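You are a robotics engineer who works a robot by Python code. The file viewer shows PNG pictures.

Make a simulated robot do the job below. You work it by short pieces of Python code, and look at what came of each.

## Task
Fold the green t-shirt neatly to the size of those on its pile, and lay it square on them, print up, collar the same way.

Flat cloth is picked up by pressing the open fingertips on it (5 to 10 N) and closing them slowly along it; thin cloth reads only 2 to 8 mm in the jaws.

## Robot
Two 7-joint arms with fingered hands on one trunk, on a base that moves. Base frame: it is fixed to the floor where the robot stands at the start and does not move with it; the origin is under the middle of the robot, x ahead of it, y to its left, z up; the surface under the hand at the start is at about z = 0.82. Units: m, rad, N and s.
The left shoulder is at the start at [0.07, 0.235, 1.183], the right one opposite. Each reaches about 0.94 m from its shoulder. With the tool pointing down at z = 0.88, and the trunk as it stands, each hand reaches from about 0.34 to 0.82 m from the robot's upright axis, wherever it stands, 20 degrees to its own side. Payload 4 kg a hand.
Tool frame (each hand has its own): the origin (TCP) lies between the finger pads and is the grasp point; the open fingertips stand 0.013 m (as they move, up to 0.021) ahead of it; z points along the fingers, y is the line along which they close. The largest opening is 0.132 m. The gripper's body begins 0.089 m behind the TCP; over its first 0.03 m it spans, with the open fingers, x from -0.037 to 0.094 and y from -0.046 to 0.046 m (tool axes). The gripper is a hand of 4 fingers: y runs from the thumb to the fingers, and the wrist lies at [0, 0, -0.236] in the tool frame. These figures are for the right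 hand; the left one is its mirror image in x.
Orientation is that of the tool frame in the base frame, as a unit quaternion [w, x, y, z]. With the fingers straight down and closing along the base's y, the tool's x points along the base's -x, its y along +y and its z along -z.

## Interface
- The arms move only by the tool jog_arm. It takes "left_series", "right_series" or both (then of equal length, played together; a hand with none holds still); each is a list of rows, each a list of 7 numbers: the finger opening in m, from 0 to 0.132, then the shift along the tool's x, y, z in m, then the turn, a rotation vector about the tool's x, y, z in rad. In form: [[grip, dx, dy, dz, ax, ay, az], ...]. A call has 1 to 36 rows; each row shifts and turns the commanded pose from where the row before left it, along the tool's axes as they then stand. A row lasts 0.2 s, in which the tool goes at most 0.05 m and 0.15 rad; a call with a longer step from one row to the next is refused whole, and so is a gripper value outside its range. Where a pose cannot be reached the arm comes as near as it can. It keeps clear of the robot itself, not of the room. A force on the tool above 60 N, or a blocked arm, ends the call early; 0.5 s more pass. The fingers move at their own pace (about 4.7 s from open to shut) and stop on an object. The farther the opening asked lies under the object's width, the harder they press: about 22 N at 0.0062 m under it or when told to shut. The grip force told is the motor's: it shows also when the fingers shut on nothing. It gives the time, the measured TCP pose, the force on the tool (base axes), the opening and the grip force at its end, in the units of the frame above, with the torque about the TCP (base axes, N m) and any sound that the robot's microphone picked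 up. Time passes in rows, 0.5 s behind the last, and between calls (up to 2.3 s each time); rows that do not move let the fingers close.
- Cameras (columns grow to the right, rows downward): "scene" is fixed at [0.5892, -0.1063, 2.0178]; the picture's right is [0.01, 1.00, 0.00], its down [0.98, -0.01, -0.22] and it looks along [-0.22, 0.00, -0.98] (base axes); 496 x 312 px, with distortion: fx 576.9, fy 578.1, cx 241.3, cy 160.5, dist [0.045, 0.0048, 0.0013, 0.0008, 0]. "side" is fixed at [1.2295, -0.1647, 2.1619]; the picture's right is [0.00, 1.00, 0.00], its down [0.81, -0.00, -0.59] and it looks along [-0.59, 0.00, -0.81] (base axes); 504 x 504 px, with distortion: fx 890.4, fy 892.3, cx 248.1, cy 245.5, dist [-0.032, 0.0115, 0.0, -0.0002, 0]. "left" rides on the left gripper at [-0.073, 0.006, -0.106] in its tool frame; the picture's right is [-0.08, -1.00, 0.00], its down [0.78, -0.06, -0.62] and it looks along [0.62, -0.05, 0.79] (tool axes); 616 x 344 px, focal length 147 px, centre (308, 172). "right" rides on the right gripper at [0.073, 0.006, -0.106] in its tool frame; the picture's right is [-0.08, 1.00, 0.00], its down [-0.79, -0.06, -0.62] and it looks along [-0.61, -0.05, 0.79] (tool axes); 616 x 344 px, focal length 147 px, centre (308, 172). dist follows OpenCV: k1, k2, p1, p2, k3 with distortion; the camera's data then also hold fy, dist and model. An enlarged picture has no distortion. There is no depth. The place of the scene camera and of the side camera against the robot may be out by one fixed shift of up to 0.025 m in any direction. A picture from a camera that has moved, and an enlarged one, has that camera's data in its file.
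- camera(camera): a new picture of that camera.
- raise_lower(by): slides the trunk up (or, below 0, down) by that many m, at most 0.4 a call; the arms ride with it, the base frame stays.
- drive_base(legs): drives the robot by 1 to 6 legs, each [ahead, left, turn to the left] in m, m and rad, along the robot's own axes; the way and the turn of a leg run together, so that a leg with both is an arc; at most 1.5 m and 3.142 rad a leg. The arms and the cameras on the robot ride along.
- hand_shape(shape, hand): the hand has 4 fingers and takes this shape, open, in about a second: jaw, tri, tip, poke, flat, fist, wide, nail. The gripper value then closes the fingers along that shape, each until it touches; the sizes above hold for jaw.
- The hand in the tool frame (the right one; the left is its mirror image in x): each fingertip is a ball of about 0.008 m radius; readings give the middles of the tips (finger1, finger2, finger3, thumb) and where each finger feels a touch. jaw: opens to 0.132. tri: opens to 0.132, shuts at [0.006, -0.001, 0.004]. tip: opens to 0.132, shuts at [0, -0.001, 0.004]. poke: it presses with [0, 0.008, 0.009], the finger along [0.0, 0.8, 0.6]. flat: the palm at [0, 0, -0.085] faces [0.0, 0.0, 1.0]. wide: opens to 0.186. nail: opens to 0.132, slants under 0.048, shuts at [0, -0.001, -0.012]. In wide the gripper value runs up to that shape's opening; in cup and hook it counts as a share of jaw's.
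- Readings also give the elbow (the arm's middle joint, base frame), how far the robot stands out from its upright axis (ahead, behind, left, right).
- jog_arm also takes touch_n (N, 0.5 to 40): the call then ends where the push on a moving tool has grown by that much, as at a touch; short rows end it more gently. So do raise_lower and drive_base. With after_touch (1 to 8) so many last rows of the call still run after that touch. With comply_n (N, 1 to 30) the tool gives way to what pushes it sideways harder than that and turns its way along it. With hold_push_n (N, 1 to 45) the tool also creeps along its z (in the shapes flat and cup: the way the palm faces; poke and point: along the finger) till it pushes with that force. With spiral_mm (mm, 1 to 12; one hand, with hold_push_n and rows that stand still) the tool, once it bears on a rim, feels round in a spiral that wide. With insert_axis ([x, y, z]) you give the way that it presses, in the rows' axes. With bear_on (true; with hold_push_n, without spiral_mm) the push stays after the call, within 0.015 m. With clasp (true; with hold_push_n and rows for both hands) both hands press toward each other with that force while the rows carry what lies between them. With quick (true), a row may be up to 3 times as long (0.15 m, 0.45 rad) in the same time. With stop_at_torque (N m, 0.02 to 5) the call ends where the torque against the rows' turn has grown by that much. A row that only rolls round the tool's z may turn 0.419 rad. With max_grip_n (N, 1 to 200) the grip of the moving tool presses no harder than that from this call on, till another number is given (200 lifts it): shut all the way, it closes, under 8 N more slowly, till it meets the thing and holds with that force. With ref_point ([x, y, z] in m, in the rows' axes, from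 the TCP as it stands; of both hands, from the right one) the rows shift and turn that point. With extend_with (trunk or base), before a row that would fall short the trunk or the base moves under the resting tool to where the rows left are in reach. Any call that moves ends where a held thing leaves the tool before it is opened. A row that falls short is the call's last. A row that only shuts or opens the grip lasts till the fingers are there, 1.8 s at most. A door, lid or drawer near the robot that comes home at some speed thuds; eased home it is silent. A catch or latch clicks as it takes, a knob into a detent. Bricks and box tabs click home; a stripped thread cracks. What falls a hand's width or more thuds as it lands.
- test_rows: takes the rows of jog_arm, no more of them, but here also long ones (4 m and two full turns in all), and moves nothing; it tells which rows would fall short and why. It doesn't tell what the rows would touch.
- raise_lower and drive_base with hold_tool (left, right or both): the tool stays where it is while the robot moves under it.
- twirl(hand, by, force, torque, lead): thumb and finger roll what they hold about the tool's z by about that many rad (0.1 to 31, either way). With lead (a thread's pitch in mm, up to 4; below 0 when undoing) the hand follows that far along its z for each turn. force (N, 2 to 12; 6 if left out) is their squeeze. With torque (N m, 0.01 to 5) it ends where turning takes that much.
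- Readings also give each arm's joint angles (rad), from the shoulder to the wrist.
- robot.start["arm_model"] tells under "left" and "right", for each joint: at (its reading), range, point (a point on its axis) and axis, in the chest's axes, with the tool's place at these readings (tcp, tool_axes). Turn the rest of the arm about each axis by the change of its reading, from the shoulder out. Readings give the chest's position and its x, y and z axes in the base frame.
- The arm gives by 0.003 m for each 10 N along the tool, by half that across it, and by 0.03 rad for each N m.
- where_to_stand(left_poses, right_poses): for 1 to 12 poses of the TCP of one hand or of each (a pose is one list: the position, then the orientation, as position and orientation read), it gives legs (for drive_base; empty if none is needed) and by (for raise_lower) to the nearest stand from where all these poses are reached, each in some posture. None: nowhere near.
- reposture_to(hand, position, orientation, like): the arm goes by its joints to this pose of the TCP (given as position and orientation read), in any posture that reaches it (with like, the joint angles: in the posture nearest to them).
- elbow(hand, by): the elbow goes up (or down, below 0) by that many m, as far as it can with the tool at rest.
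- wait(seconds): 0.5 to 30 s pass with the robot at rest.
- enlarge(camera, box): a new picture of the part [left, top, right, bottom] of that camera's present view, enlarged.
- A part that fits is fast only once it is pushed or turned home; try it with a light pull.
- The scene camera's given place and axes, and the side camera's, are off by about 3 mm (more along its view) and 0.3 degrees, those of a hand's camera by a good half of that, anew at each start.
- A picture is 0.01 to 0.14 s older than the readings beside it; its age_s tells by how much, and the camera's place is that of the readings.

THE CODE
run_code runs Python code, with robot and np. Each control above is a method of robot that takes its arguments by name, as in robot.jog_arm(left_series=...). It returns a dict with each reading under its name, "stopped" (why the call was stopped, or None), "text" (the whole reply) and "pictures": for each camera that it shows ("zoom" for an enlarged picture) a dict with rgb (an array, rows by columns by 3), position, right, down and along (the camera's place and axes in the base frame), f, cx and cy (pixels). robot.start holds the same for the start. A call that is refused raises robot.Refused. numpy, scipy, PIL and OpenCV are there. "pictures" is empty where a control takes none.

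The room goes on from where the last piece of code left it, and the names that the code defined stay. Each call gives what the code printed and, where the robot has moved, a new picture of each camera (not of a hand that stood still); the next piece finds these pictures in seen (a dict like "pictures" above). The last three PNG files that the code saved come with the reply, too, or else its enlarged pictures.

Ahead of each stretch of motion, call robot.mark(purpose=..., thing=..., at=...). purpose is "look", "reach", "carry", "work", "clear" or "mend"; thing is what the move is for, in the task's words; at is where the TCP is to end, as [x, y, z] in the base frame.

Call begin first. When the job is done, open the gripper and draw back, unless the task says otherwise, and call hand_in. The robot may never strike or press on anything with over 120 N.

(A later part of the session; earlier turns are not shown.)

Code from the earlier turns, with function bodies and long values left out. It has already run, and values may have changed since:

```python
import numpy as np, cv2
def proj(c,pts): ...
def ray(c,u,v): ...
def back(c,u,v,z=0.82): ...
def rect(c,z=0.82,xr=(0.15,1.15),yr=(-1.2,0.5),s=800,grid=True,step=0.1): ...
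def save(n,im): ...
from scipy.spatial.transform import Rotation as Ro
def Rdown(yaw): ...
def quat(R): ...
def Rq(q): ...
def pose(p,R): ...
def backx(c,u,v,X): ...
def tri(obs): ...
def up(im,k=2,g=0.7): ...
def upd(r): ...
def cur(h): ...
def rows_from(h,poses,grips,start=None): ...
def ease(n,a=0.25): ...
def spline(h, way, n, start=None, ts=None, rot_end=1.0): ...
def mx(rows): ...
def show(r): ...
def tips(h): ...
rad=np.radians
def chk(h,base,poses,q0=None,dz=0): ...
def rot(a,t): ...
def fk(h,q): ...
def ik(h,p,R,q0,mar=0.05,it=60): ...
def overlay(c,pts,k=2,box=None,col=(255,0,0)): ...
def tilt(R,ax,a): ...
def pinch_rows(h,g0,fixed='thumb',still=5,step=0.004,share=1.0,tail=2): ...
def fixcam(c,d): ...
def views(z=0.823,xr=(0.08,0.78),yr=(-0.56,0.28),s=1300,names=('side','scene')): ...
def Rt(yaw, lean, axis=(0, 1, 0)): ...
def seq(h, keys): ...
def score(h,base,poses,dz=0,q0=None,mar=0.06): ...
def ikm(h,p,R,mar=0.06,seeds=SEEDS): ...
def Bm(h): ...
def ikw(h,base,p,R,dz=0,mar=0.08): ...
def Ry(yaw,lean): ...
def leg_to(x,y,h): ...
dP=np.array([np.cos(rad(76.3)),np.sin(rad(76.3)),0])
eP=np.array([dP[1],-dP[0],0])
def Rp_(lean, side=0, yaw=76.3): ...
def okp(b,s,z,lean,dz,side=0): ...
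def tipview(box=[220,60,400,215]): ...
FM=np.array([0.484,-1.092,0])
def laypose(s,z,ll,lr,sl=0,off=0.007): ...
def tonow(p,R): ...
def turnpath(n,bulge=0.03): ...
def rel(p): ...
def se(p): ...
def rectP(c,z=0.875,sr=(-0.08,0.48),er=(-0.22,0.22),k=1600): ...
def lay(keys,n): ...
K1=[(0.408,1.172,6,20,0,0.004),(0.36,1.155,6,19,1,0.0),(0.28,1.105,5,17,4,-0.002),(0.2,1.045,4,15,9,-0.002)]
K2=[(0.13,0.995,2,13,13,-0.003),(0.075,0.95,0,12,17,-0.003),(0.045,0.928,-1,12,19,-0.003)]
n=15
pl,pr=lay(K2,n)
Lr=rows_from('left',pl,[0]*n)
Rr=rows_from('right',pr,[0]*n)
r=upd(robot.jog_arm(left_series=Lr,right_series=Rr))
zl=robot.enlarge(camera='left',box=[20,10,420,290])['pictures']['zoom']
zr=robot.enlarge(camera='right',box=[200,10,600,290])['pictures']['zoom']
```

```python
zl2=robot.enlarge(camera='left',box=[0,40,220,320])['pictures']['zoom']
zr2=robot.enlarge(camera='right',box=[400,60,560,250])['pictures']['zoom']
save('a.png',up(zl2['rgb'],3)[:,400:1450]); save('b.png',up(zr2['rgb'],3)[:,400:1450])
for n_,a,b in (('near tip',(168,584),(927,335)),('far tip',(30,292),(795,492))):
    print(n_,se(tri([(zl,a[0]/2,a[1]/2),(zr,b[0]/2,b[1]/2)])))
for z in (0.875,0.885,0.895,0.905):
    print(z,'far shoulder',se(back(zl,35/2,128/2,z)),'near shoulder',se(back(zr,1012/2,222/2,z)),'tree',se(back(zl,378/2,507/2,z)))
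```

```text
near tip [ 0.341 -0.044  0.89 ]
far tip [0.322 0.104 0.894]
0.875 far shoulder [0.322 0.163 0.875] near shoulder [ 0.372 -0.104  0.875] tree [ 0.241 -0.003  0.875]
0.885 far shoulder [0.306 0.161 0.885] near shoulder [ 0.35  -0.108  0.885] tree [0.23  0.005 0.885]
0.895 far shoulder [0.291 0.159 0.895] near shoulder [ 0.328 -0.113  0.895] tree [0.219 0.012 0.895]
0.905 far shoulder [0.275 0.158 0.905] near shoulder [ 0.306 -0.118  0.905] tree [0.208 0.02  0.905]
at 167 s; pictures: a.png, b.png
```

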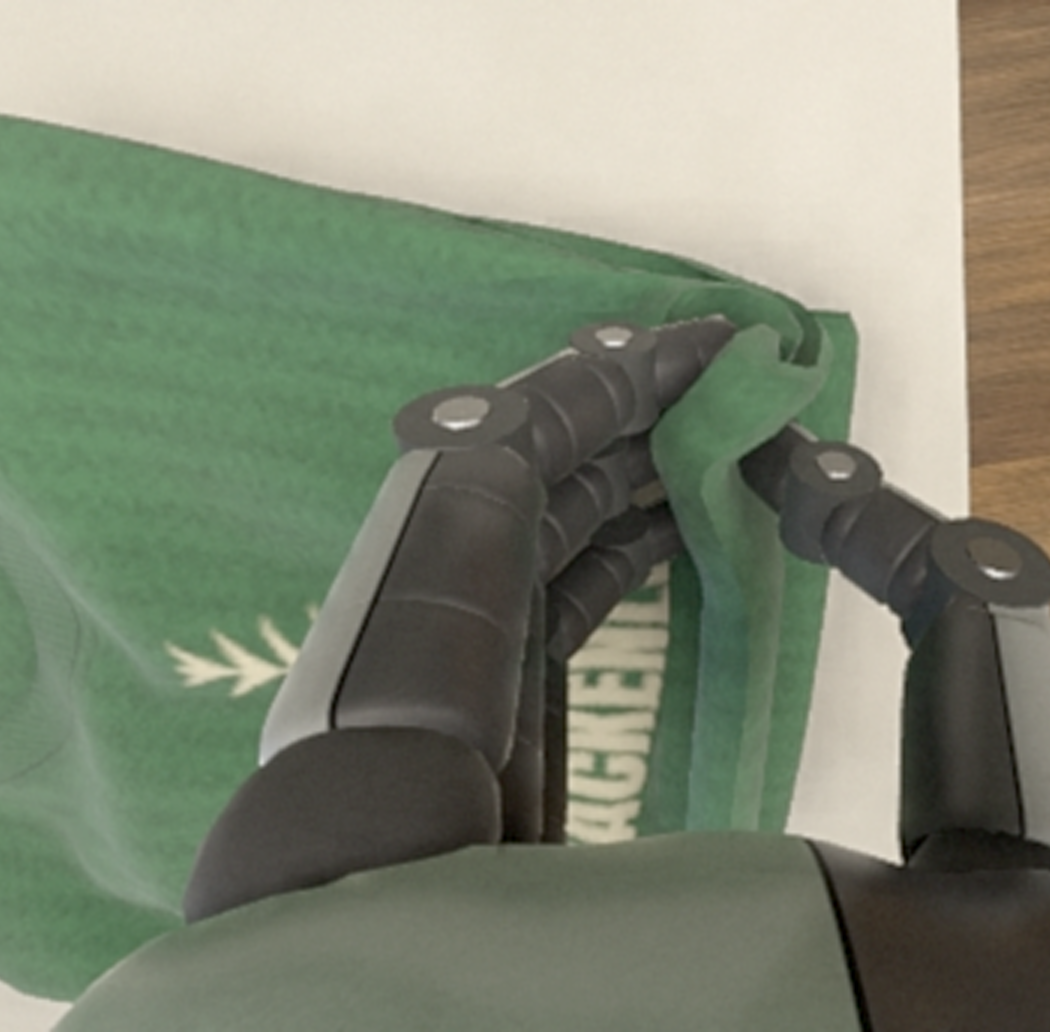

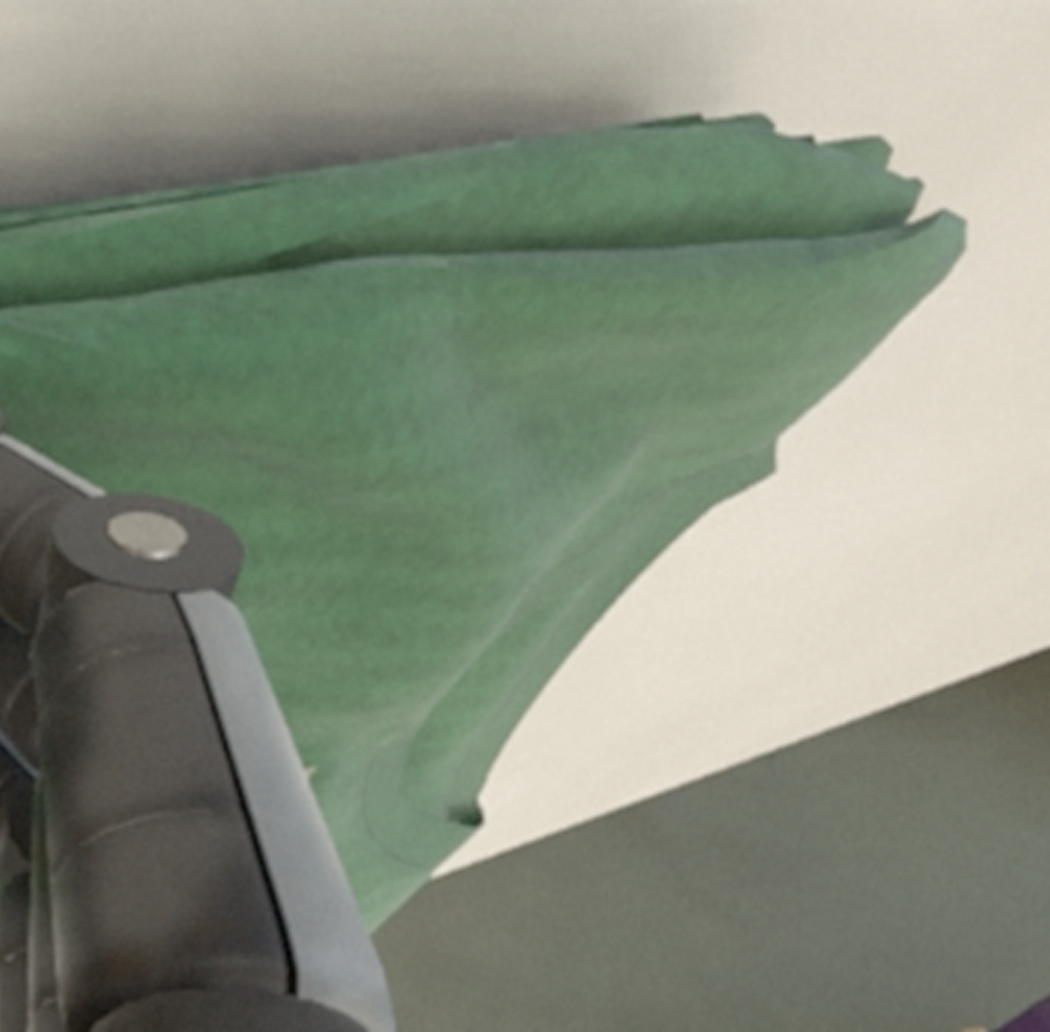

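```python
(pL,RL0),(pR,RR0)=cur('left'),cur('right'); Z=np.array([0,0,1.])
pL1=pL+dP*0.006-eP*0.002-Z*0.003; pR1=pR-dP*0.007-Z*0.004
RLu=Rp_(-6,8); RRu=Rp_(0,0)
Lr=seq('left',[(pL1,RL0,0,3),(pL1,RL0,0.006,1),(pL1-dP*0.02+Z*0.006,RL0,0.05,8),(pL1-dP*0.02+Z*0.035,RL0,0.05,3),(pL1+dP*0.02+Z*0.10,Rp_(-4,14),0.05,4),(pL1+dP*0.10+Z*0.15,RLu,0.05,5)])
Rr=seq('right',[(pR1,RR0,0,3),(pR1,RR0,0.006,1),(pR1-dP*0.02+Z*0.008,RR0,0.05,8),(pR1-dP*0.02+Z*0.037,RR0,0.05,3),(pR1+dP*0.02+Z*0.10,Rp_(6,0),0.05,4),(pR1+dP*0.11+Z*0.15,RRu,0.05,5)])
print(mx(Lr),mx(Rr)); t=robot.test_rows(left_series=Lr,right_series=Rr)['text']; print(t[:300])
def look(z=0.9):
    global zl,zr
    zl=robot.enlarge(camera='left',box=[110,10,510,270])['pictures']['zoom']
    zr=robot.enlarge(camera='right',box=[110,10,510,270])['pictures']['zoom']
    save('a.png',up(zl['rgb'],2)); save('b.png',up(zr['rgb'],2)); save('c.png',np.hstack([rectP(zl,z),rectP(zr,z)]))
if t.startswith('every row'):
    robot.mark(purpose='clear',thing='folded green t-shirt on its pile',at=[float(v) for v in pR1+dP*0.11+Z*0.15])
    r=upd(robot.jog_arm(left_series=Lr,right_series=Rr)); show(r); look()
```

```text
(np.float64(0.0191), np.float64(0.026)) (np.float64(0.0206), np.float64(0.027))
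every row is in reach
left fingertips at the last pose, as now bent (base frame): [[0.636, -0.966, 1.07], [0.616, -0.953, 1.063], [0.592, -0.953, 1.062], [0.61, -0.975, 1.071]]
right fingertips at the last pose, as now bent (base frame): [[0.4, -0.909, 1.069], [0.424, -0.907, 1.067], [0.444, -0.92, 
t 173.8 stopped None
left [0.6121, -0.9659, 1.0703] yaw 76.5 z [ 0.118 -0.14  -0.983] F [-0.1, -0.3, 0.2] w 0.0489 g 0.1 q [1.763, 0.318, -1.854, 1.457, -1.243, 0.066, -1.669]
right [0.4193, -0.9223, 1.074] yaw 76.0 z [-0.004 -0.003 -1.   ] F [0.0, -0.5, 0.0] w 0.0489 g 0.1 q [1.887, 0.173, -1.876, 1.897, -1.241, 0.213, 1.405]
base [0.0446, -0.6956, -0.553] chest [0.0494, -0.7002, 1.3732]
at 174 s; pictures: scene, right, left, side, a.png, b.png, c.png
```

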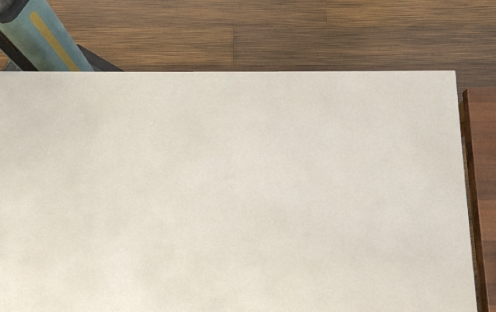

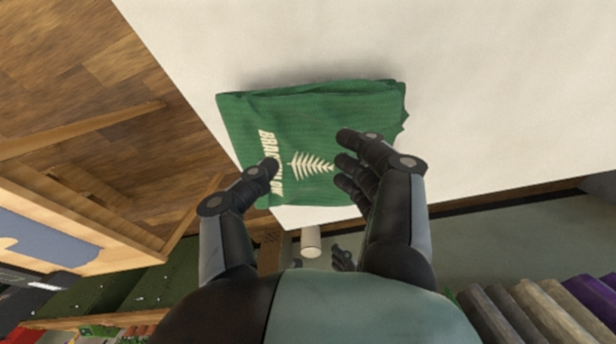

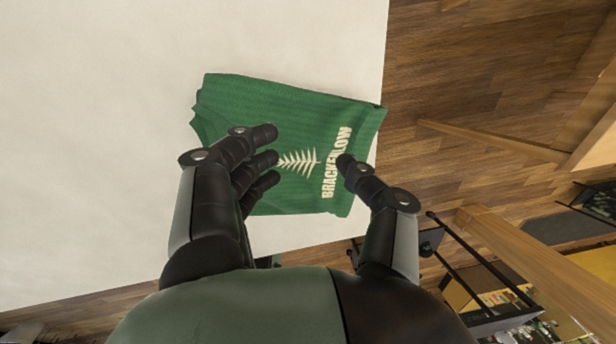

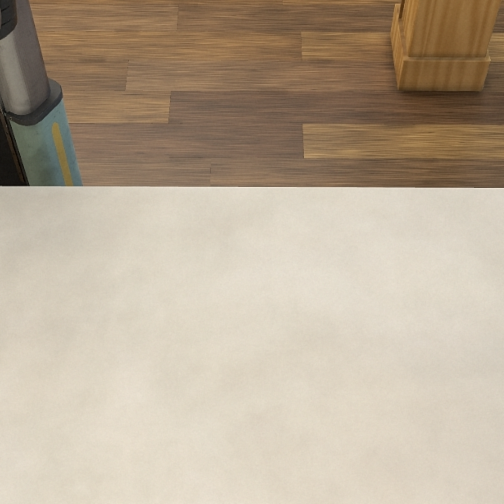

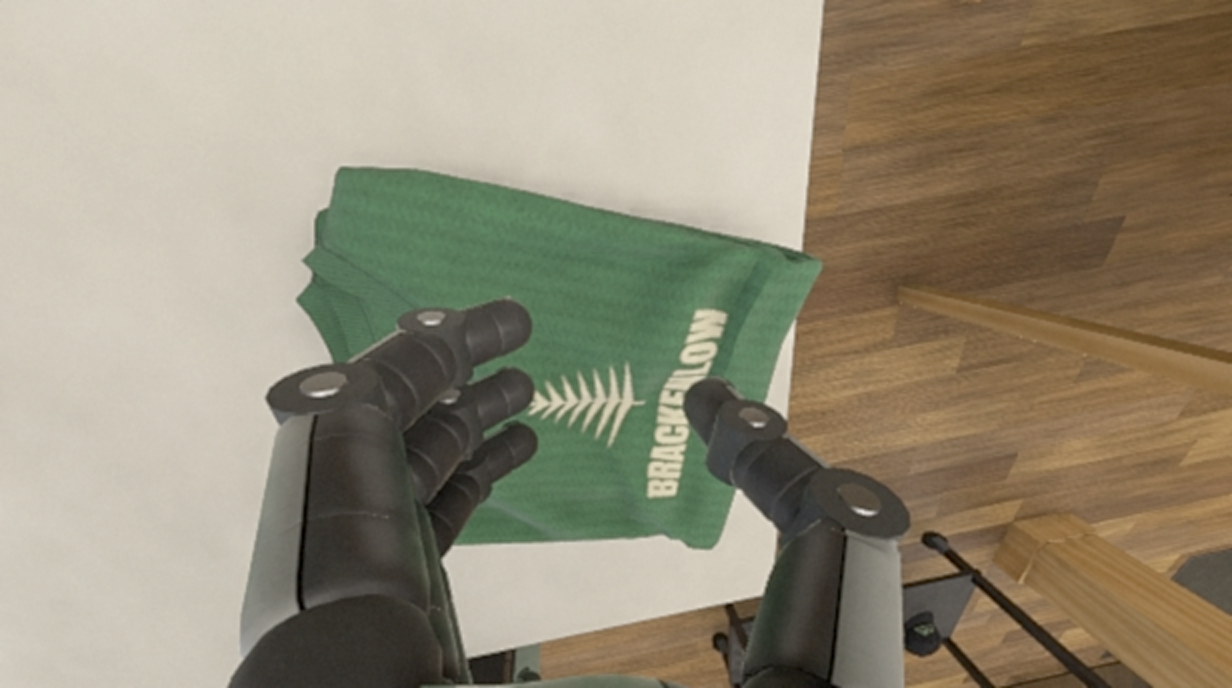

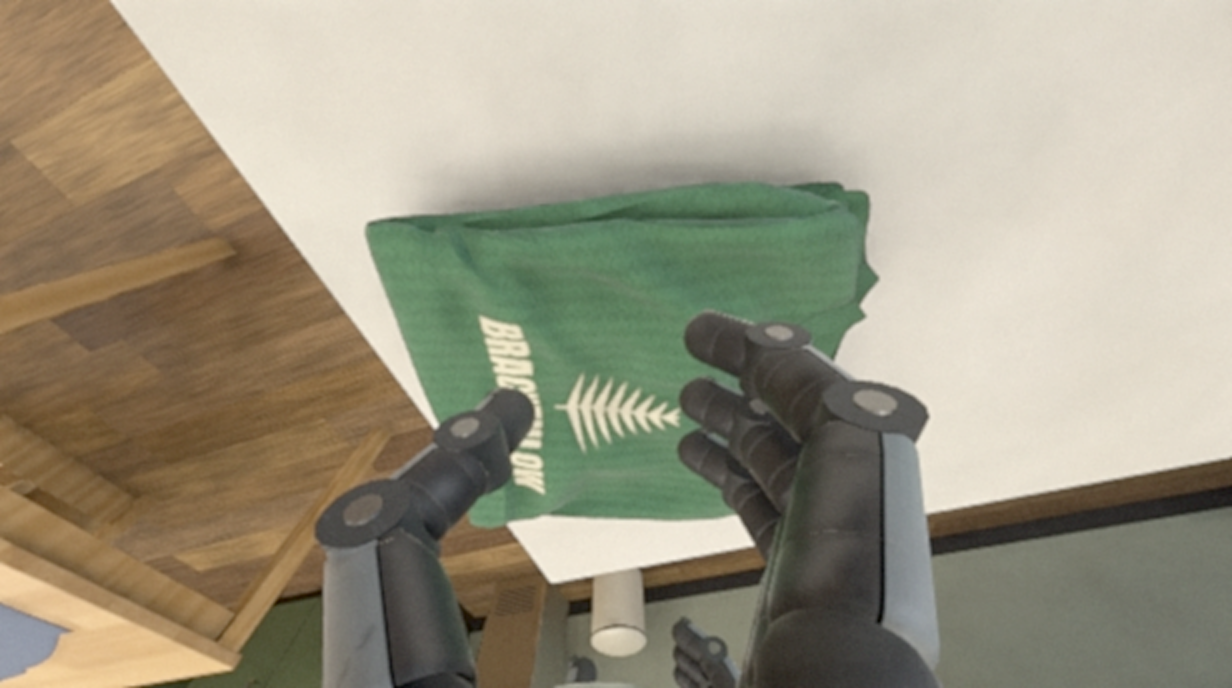

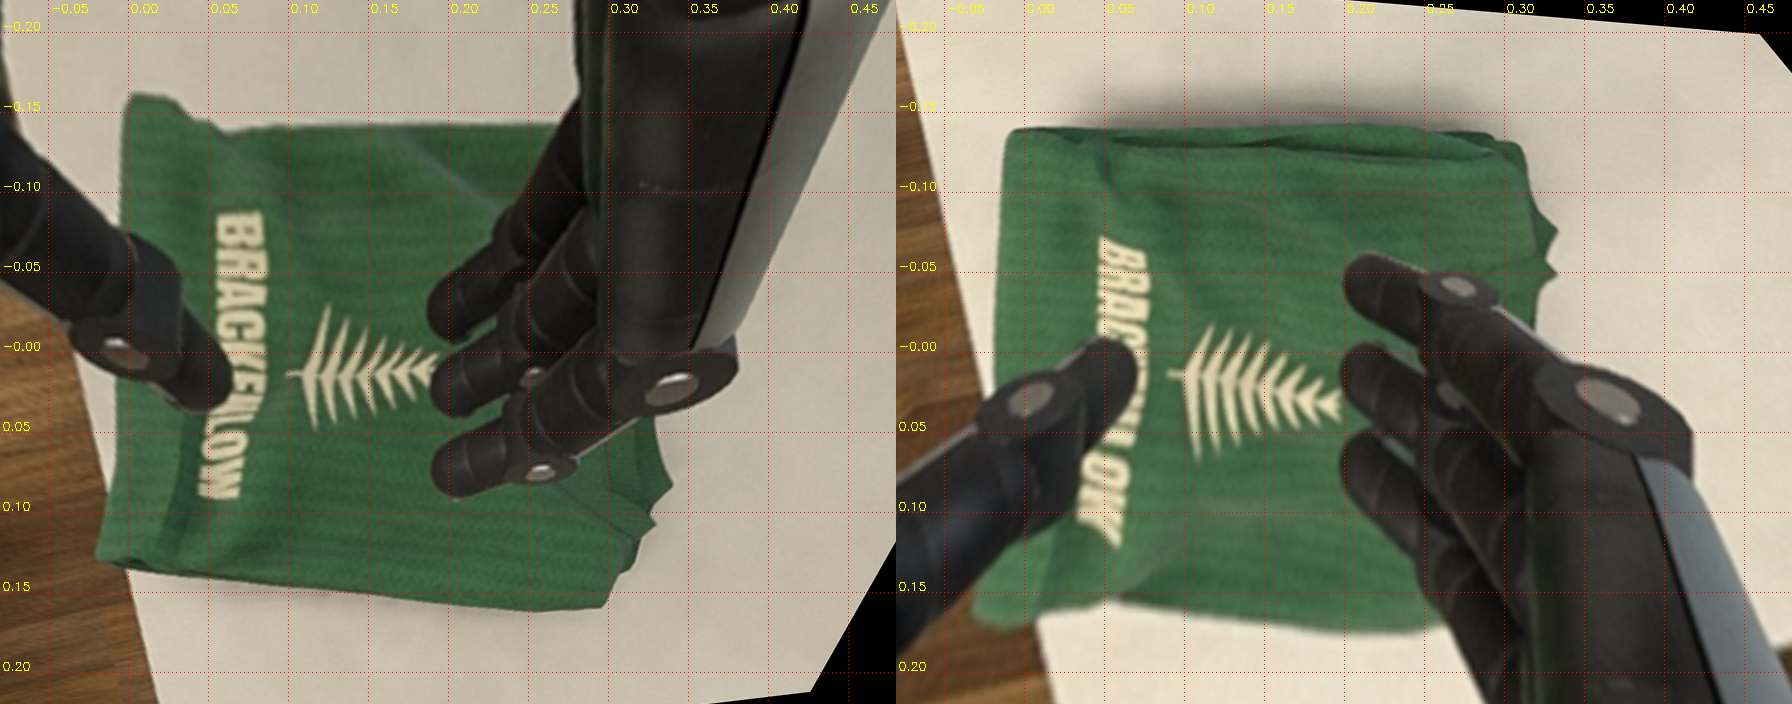

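```python
for n_,a,b in (('near fold',(712,548),(367,228)),('far fold',(822,262),(473,522)),('trunk',(645,402),(555,407)),('B top-left',(648,498),(520,322)),('B bottom-left',(676,497),(480,316)),('W top',(696,309),(544,493)),('branch far',(628,362),(584,453)),('branch near',(611,446),(583,372))):
    print(n_,se(tri([(zl,a[0]/2,a[1]/2),(zr,b[0]/2,b[1]/2)])))
for z in (0.89,0.90): print(z,'far shoulder',se(back(zl,338/2,168/2,z)),'far tip',se(back(zl,301/2,260/2,z)),'near shoulder',se(back(zr,858/2,222/2,z)),'near tip',se(back(zr,866/2,316/2,z)))
print('pile tips',se(back(zl,296/2,300/2,0.875)),se(back(zr,879/2,279/2,0.875)))
za=robot.enlarge(camera='right',box=[205,65,425,185])['pictures']['zoom']; zb=robot.enlarge(camera='left',box=[180,55,400,175])['pictures']['zoom']
save('a.png',np.vstack([up(za['rgb'],2),up(zb['rgb'],2)]))
```

```text
near fold [ 0.009 -0.139  0.922]
far fold [-0.008  0.131  0.924]
trunk [0.094 0.013 0.901]
B top-left [ 0.085 -0.073  0.92 ]
B bottom-left [ 0.057 -0.077  0.915]
W top [0.072 0.095 0.923]
branch far [0.115 0.054 0.917]
branch near [ 0.122 -0.024  0.91 ]
0.89 far shoulder [0.301 0.159 0.89 ] far tip [0.336 0.106 0.89 ] near shoulder [ 0.314 -0.111  0.89 ] near tip [ 0.34  -0.044  0.89 ]
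0.9 far shoulder [0.296 0.159 0.9  ] far tip [0.33  0.107 0.9  ] near shoulder [ 0.309 -0.113  0.9  ] near tip [ 0.334 -0.049  0.9  ]
pile tips [0.355 0.076 0.875] [ 0.35  -0.067  0.875]
at 174 s; pictures: a.png
```

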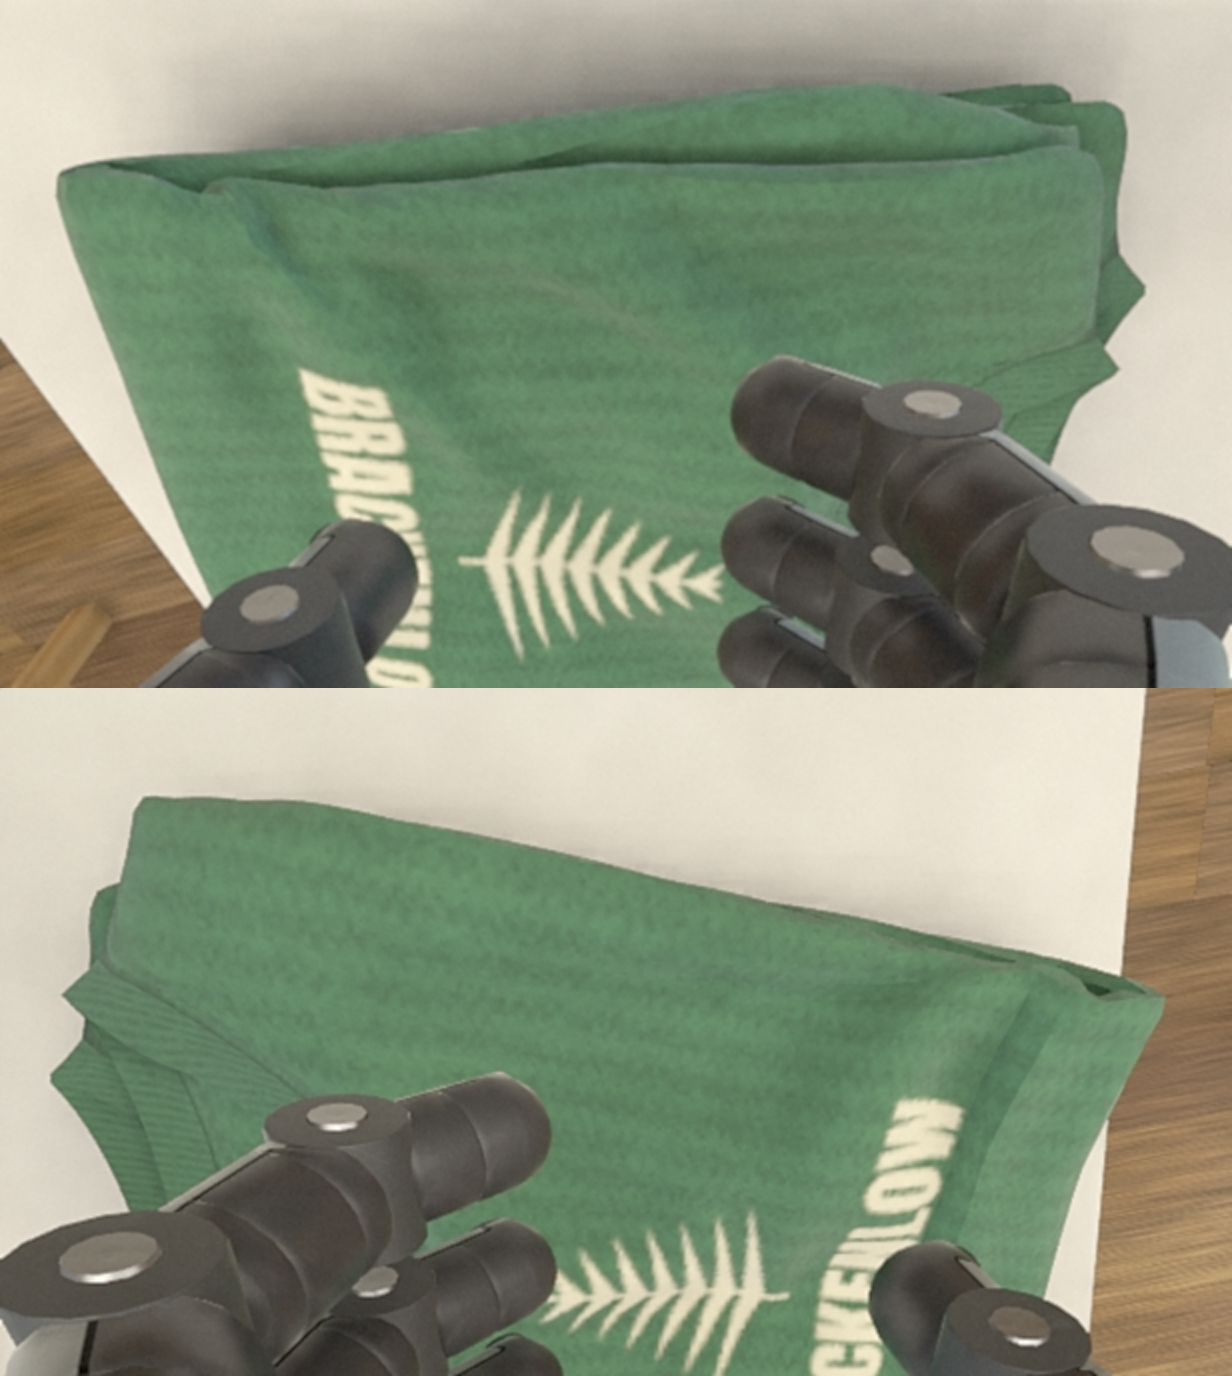

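```python
def PP(s,e,z): return FM+dP*s+eP*e+np.array([0,0,z])
def Rflat(yaw): return tilt(Rdown(rad(yaw)),0,-0.03)
n=12
pl=spline('left',[(PP(0.235,0.116,0.97),Rp_(-2,3,73)),(PP(0.25,0.12,0.915),Rflat(72))],n)
pr=spline('right',[(PP(0.245,-0.08,0.975),Rflat(73)),(PP(0.258,-0.073,0.92),Rflat(72))],n)
tl=[(PP(0.25,0.12,0.90),Rflat(72)),(PP(0.278,0.097,0.90),Rflat(77))]; tr=[(PP(0.258,-0.073,0.90),Rflat(72)),(PP(0.27,-0.097,0.90),Rflat(77))]
t=robot.test_rows(left_series=rows_from('left',pl+tl,[0.05]*(n+2)),right_series=rows_from('right',pr+tr,[0.05]*(n+2)))['text']; print(t[:300])
if t.startswith('every row'):
    robot.mark(purpose='work',thing='folded green t-shirt, square it on the pile',at=[float(v) for v in PP(0.27,-0.097,0.90)])
    r=upd(robot.jog_arm(left_series=rows_from('left',pl,[0.05]*n),right_series=rows_from('right',pr,[0.05]*n))); show(r)
    r=upd(robot.jog_arm(left_series=[[0.05,0,0,0,0,0,0]]*7,right_series=[[0.05,0,0,0,0,0,0]]*7,hold_push_n=3)); show(r)
    print([se(t) for t in tips('left')],[se(t) for t in tips('right')])
```

```text
every row is in reach
left fingertips at the last pose, as now bent (base frame): [[0.674, -0.818, 0.897], [0.651, -0.813, 0.897], [0.629, -0.807, 0.897], [0.636, -0.878, 0.895]]
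right fingertips at the last pose, as now bent (base frame): [[0.439, -0.769, 0.895], [0.462, -0.775, 0.894], [0.484, -0.
t 177.2 stopped None
left [0.6594, -0.8774, 0.9157] yaw 72.1 z [ 0.009  0.031 -0.999] F [0.2, -0.4, 0.0] w 0.0489 g 0.0 q [1.538, 0.309, -2.04, 1.152, -1.141, 0.143, -2.021]
right [0.4744, -0.8248, 0.9191] yaw 72.4 z [ 0.008  0.023 -1.   ] F [-0.2, -0.6, 0.3] w 0.0489 g 0.1 q [1.566, -0.183, -2.035, 1.449, -1.084, 0.051, 1.401]
base [0.0446, -0.6956, -0.553] chest [0.05, -0.6996, 1.3744]
t 179.1 stopped None
left [0.66, -0.8768, 0.9072] yaw 72.1 z [ 0.007  0.029 -1.   ] F [-0.3, -0.6, 0.2] w 0.0489 g 0.1 q [1.524, 0.304, -2.047, 1.136, -1.129, 0.141, -2.028]
right [0.4746, -0.8239, 0.9134] yaw 72.4 z [ 0.006  0.023 -1.   ] F [-0.4, -0.4, 0.4] w 0.0491 g 0.1 q [1.553, -0.188, -2.042, 1.435, -1.079, 0.045, 1.396]
base [0.0446, -0.6956, -0.553] chest [0.0499, -0.6996, 1.3744]
[array([0.282, 0.146, 0.903]), array([0.283, 0.123, 0.903]), array([0.286, 0.099, 0.903]), array([0.217, 0.119, 0.903])] [array([ 0.294, -0.093,  0.909]), array([ 0.291, -0.071,  0.908]), array([ 0.29 , -0.048,  0.909]), array([ 0.225, -0.075,  0.908])]
at 179 s; pictures: scene, right, left, side
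```

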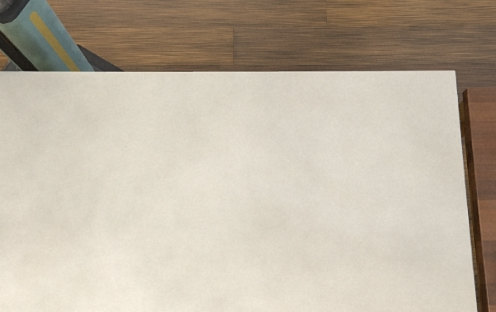

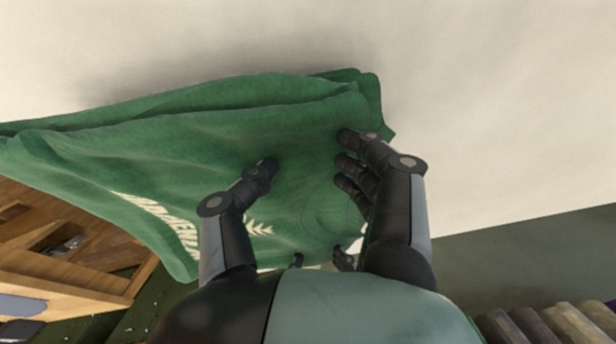

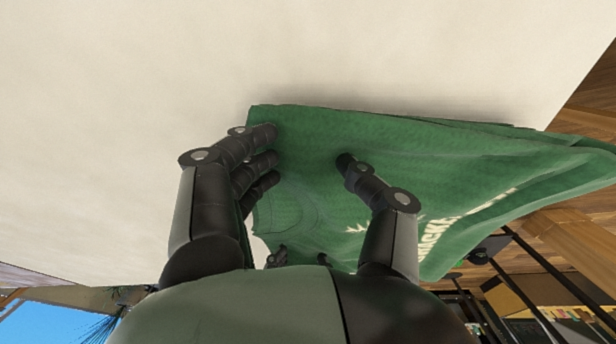

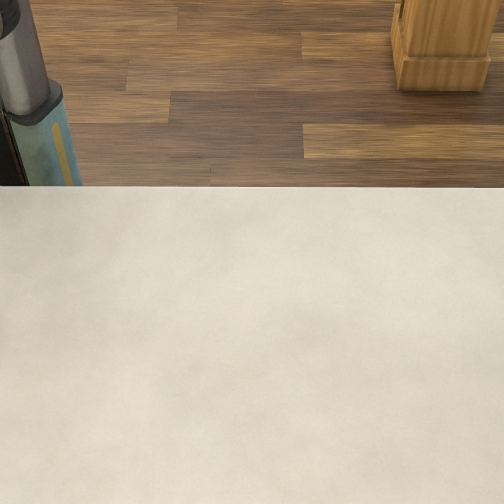

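```python
print(cur('left')); print(cur('right'))
look()
```

```text
(array([ 0.66  , -0.8768,  0.9072]), array([[-0.95136034,  0.30800855,  0.0066513 ],
       [ 0.3080685 ,  0.95091266,  0.02930731],
       [ 0.00270209,  0.02993087, -0.99954832]]))
(array([ 0.4746, -0.8239,  0.9134]), array([[-0.95316586,  0.30239532,  0.00564971],
       [ 0.30244334,  0.95287977,  0.02341307],
       [ 0.00169651,  0.02402526, -0.99970991]]))
at 179 s; pictures: a.png, b.png, c.png
```

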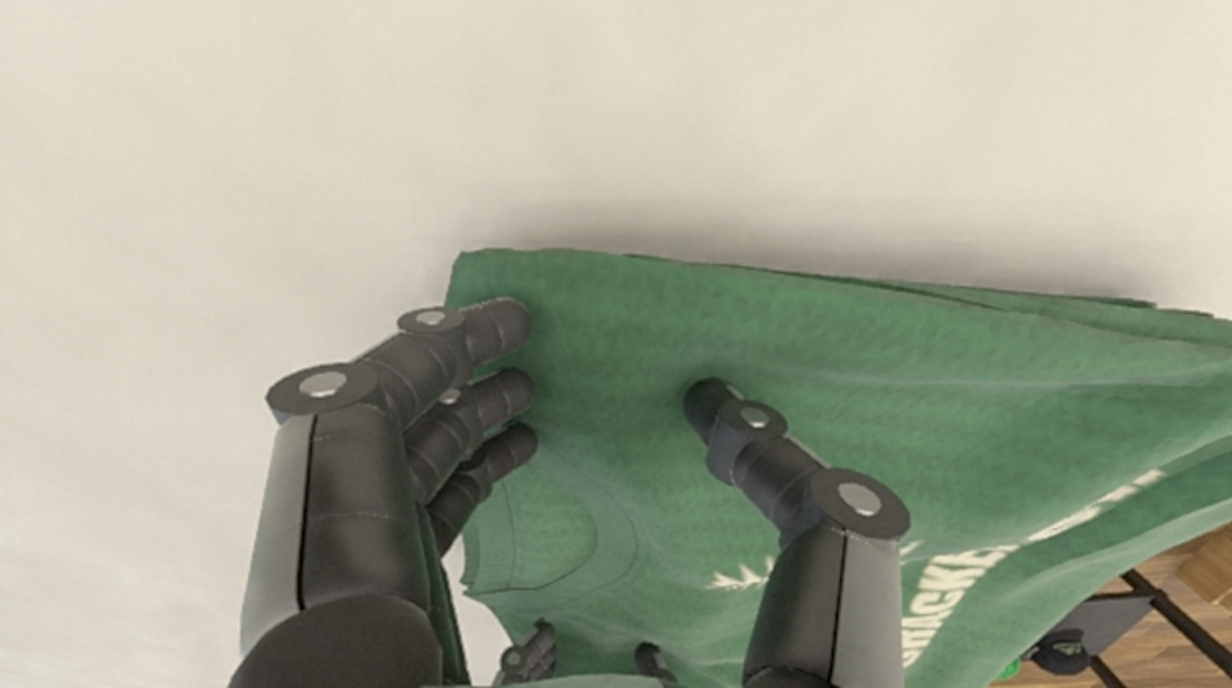

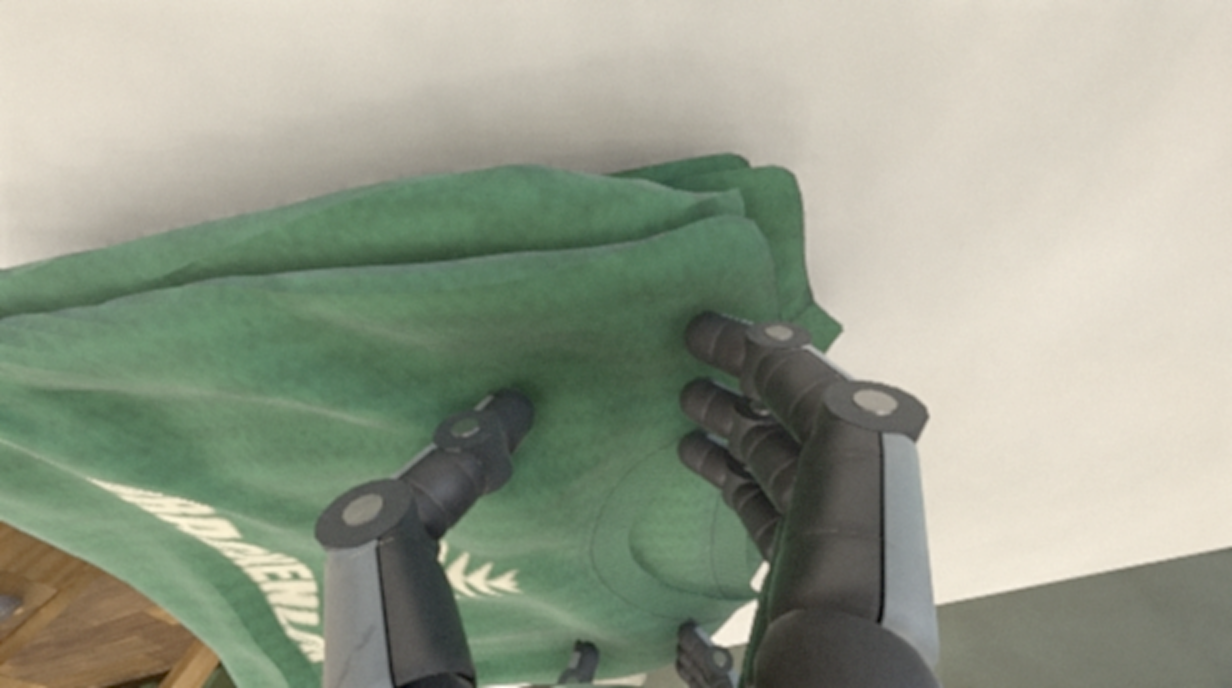

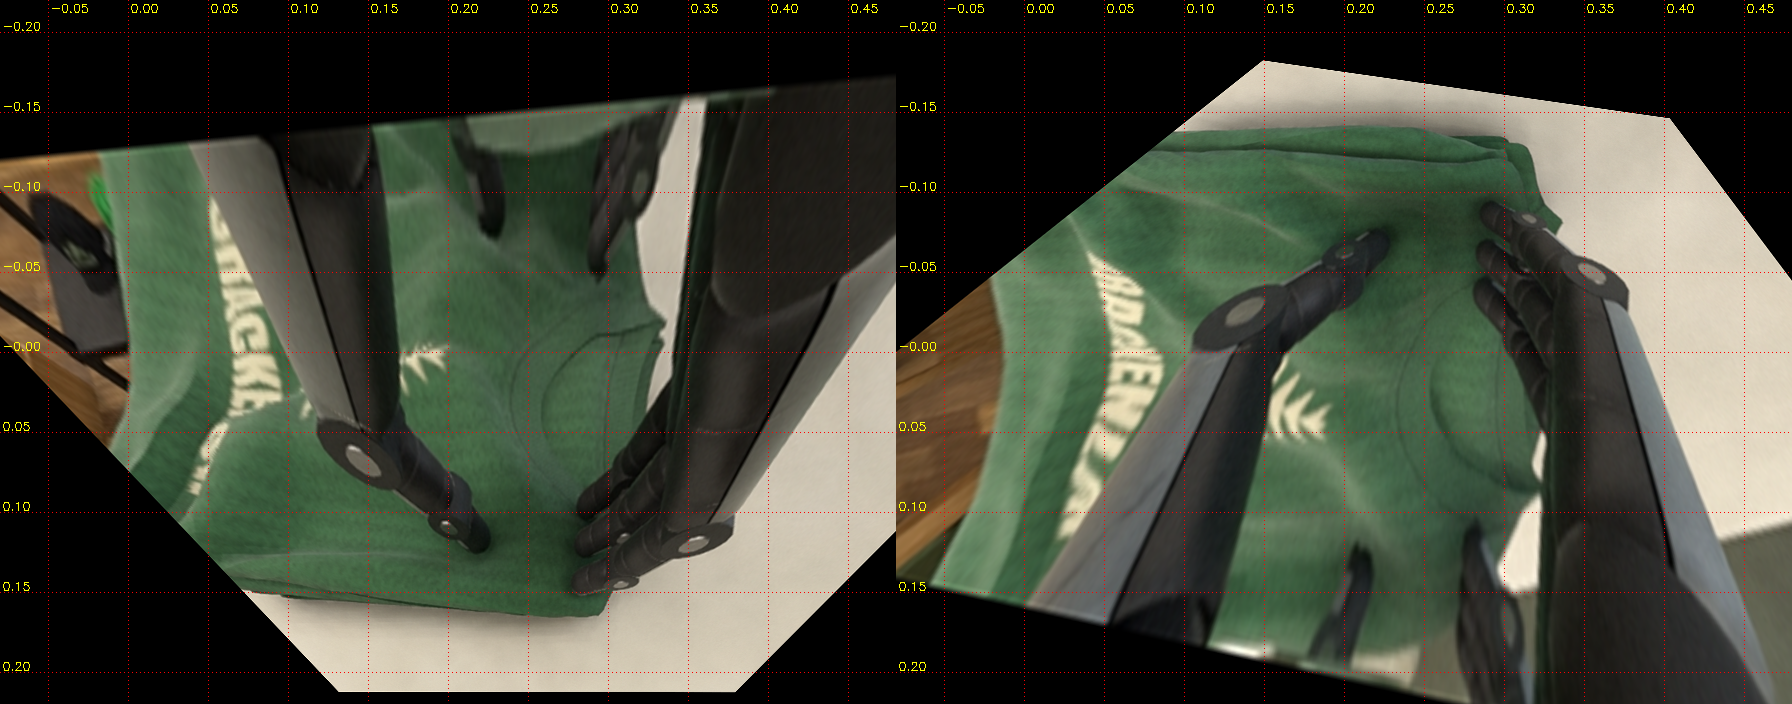

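```python
robot.mark(purpose='work',thing='folded green t-shirt (square it up on the pile)',at=[float(v) for v in PP(0.278,0.099,0.90)])
g=0.049
L=[[g,0,0,0.002,0,0,0]]*3+[[g,0,0,0,0,0,0]]*3
r=upd(robot.jog_arm(left_series=L,right_series=L,hold_push_n=3))
show(r); print(r['text'][:1500])
print(se(cur('left')[0]),se(cur('right')[0]))
```

```text
t 180.8 stopped None
left [0.6594, -0.8774, 0.9003] yaw 72.1 z [ 0.009  0.029 -1.   ] F [0.4, -0.5, 3.1] w 0.0496 g 0.0 q [1.51, 0.297, -2.051, 1.121, -1.117, 0.138, -2.032]
right [0.4742, -0.8237, 0.9068] yaw 72.4 z [ 0.006  0.023 -1.   ] F [-0.4, -0.6, 2.5] w 0.0487 g 0.0 q [1.541, -0.194, -2.053, 1.421, -1.073, 0.04, 1.388]
base [0.0446, -0.6956, -0.553] chest [0.0495, -0.6999, 1.3745]
time_s: 180.8
left_position: [0.6594, -0.8774, 0.9003]
left_orientation: [0.002, 0.156, 0.988, 0.015]
left_wrist_force: [0.4, -0.5, 3.1]
left_mean force: [0.43, -0.56, 3.22]
left_torque: [0.08, -0.01, 0.03]
left_gripper_width: 0.0496
left_grasp_force: 0.0
left_shape: jaw
left_fingertips: [[-0.0235, 0.033, 0.0047], [-0.001, 0.0321, 0.0051], [0.0234, 0.0335, 0.0049], [0.0002, -0.0347, 0.0035]]
left_joint angles: [1.51, 0.297, -2.051, 1.121, -1.117, 0.138, -2.032]
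left_elbow: [0.5549, -0.647, 1.3392]
right_position: [0.4742, -0.8237, 0.9068]
right_orientation: [0.001, 0.153, 0.988, 0.012]
right_wrist_force: [-0.4, -0.6, 2.5]
right_mean force: [-0.23, -0.65, 2.3]
right_torque: [-0.04, -0.06, 0.02]
right_gripper_width: 0.0487
right_grasp_force: 0.0
right_shape: jaw
right_fingertips: [[0.0228, 0.0321, 0.0051], [0.0003, 0.0328, 0.0064], [-0.0229, 0.0331, 0.0048], [0.0001, -0.0339, 0.0042]]
right_joint angles: [1.541, -0.194, -2.053, 1.421, -1.073, 0.04, 1.388]
right_elbow: [0.315, -1.03, 1.35]
left joints allow a turn about the tool's z of: [1.222, -5.236]
right joints allow a turn about the tool's z of: [1.745, -2.094]
trunk travel left (down, up): [-0.854, 0.086]
robot x, y, heading: [0.0446, -0.6956, -0.553]
stands out: [0.72, 0.29, 0.4, 0.3]
chest position: [0.0495, -0.6999, 1.3745]
chest axes: [[0.8519, -0.5236, -0.0039], [0.5236, 0.852, -0.0009], [0.0038, -0.0012, 1.0]]
[0.25 0.12 0.9 ] [ 0.258 -0.073  0.907]
at 181 s; pictures: scene, right, left, side
```

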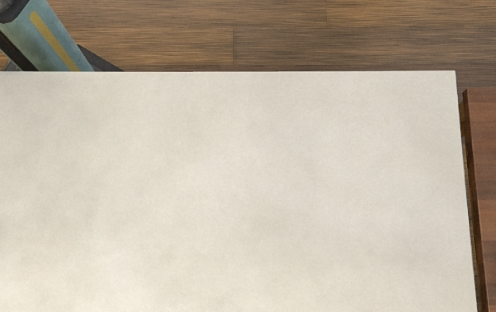

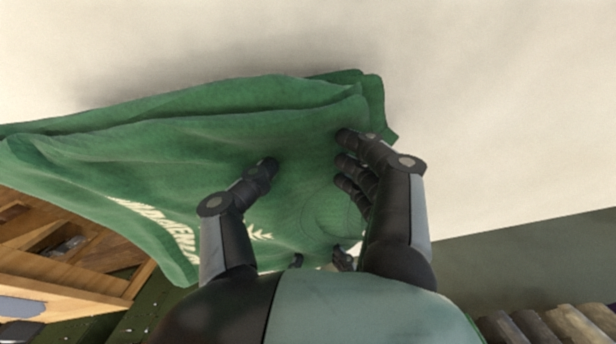

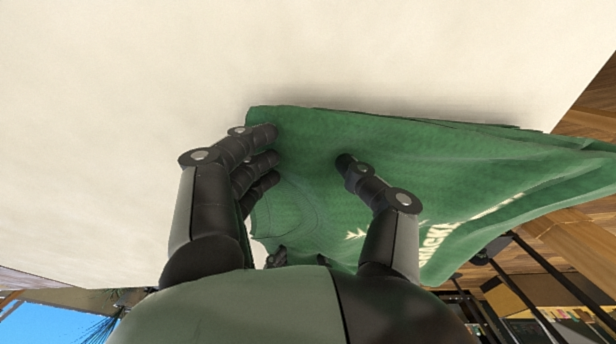

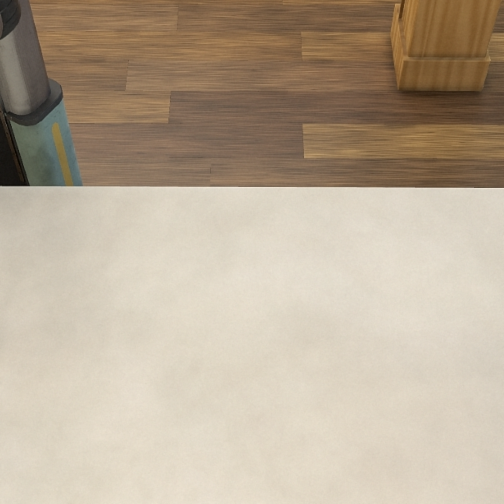

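```python
pl,Rl=cur('left'); pr,Rr=cur('right')
Rz=Ro.from_rotvec([0,0,rad(4.7)]).as_matrix()
L=seq('left',[(PP(0.277,0.099,pl[2]),Rz@Rl,0.049,8)])
Rr_=seq('right',[(PP(0.270,-0.094,pr[2]),Rz@Rr,0.049,8)])
r=upd(robot.jog_arm(left_series=L,right_series=Rr_,hold_push_n=3))
show(r)
print(se(cur('left')[0]),se(cur('right')[0]))
look()
```

```text
t 184.2 stopped None
left [0.6458, -0.8463, 0.8998] yaw 76.6 z [ 0.003  0.028 -1.   ] F [0.4, -2.8, 2.3] w 0.0491 g 0.1 q [1.511, 0.407, -2.023, 1.281, -1.126, 0.068, -1.92]
right [0.4573, -0.8081, 0.9055] yaw 76.6 z [ 0.004  0.02  -1.   ] F [1.3, -2.0, 2.5] w 0.0487 g 0.0 q [1.539, -0.209, -2.051, 1.475, -1.077, 0.012, 1.377]
base [0.0446, -0.6956, -0.553] chest [0.0497, -0.7001, 1.3745]
[0.277 0.099 0.9  ] [ 0.269 -0.093  0.906]
at 184 s; pictures: scene, right, left, side, a.png, b.png, c.png
```

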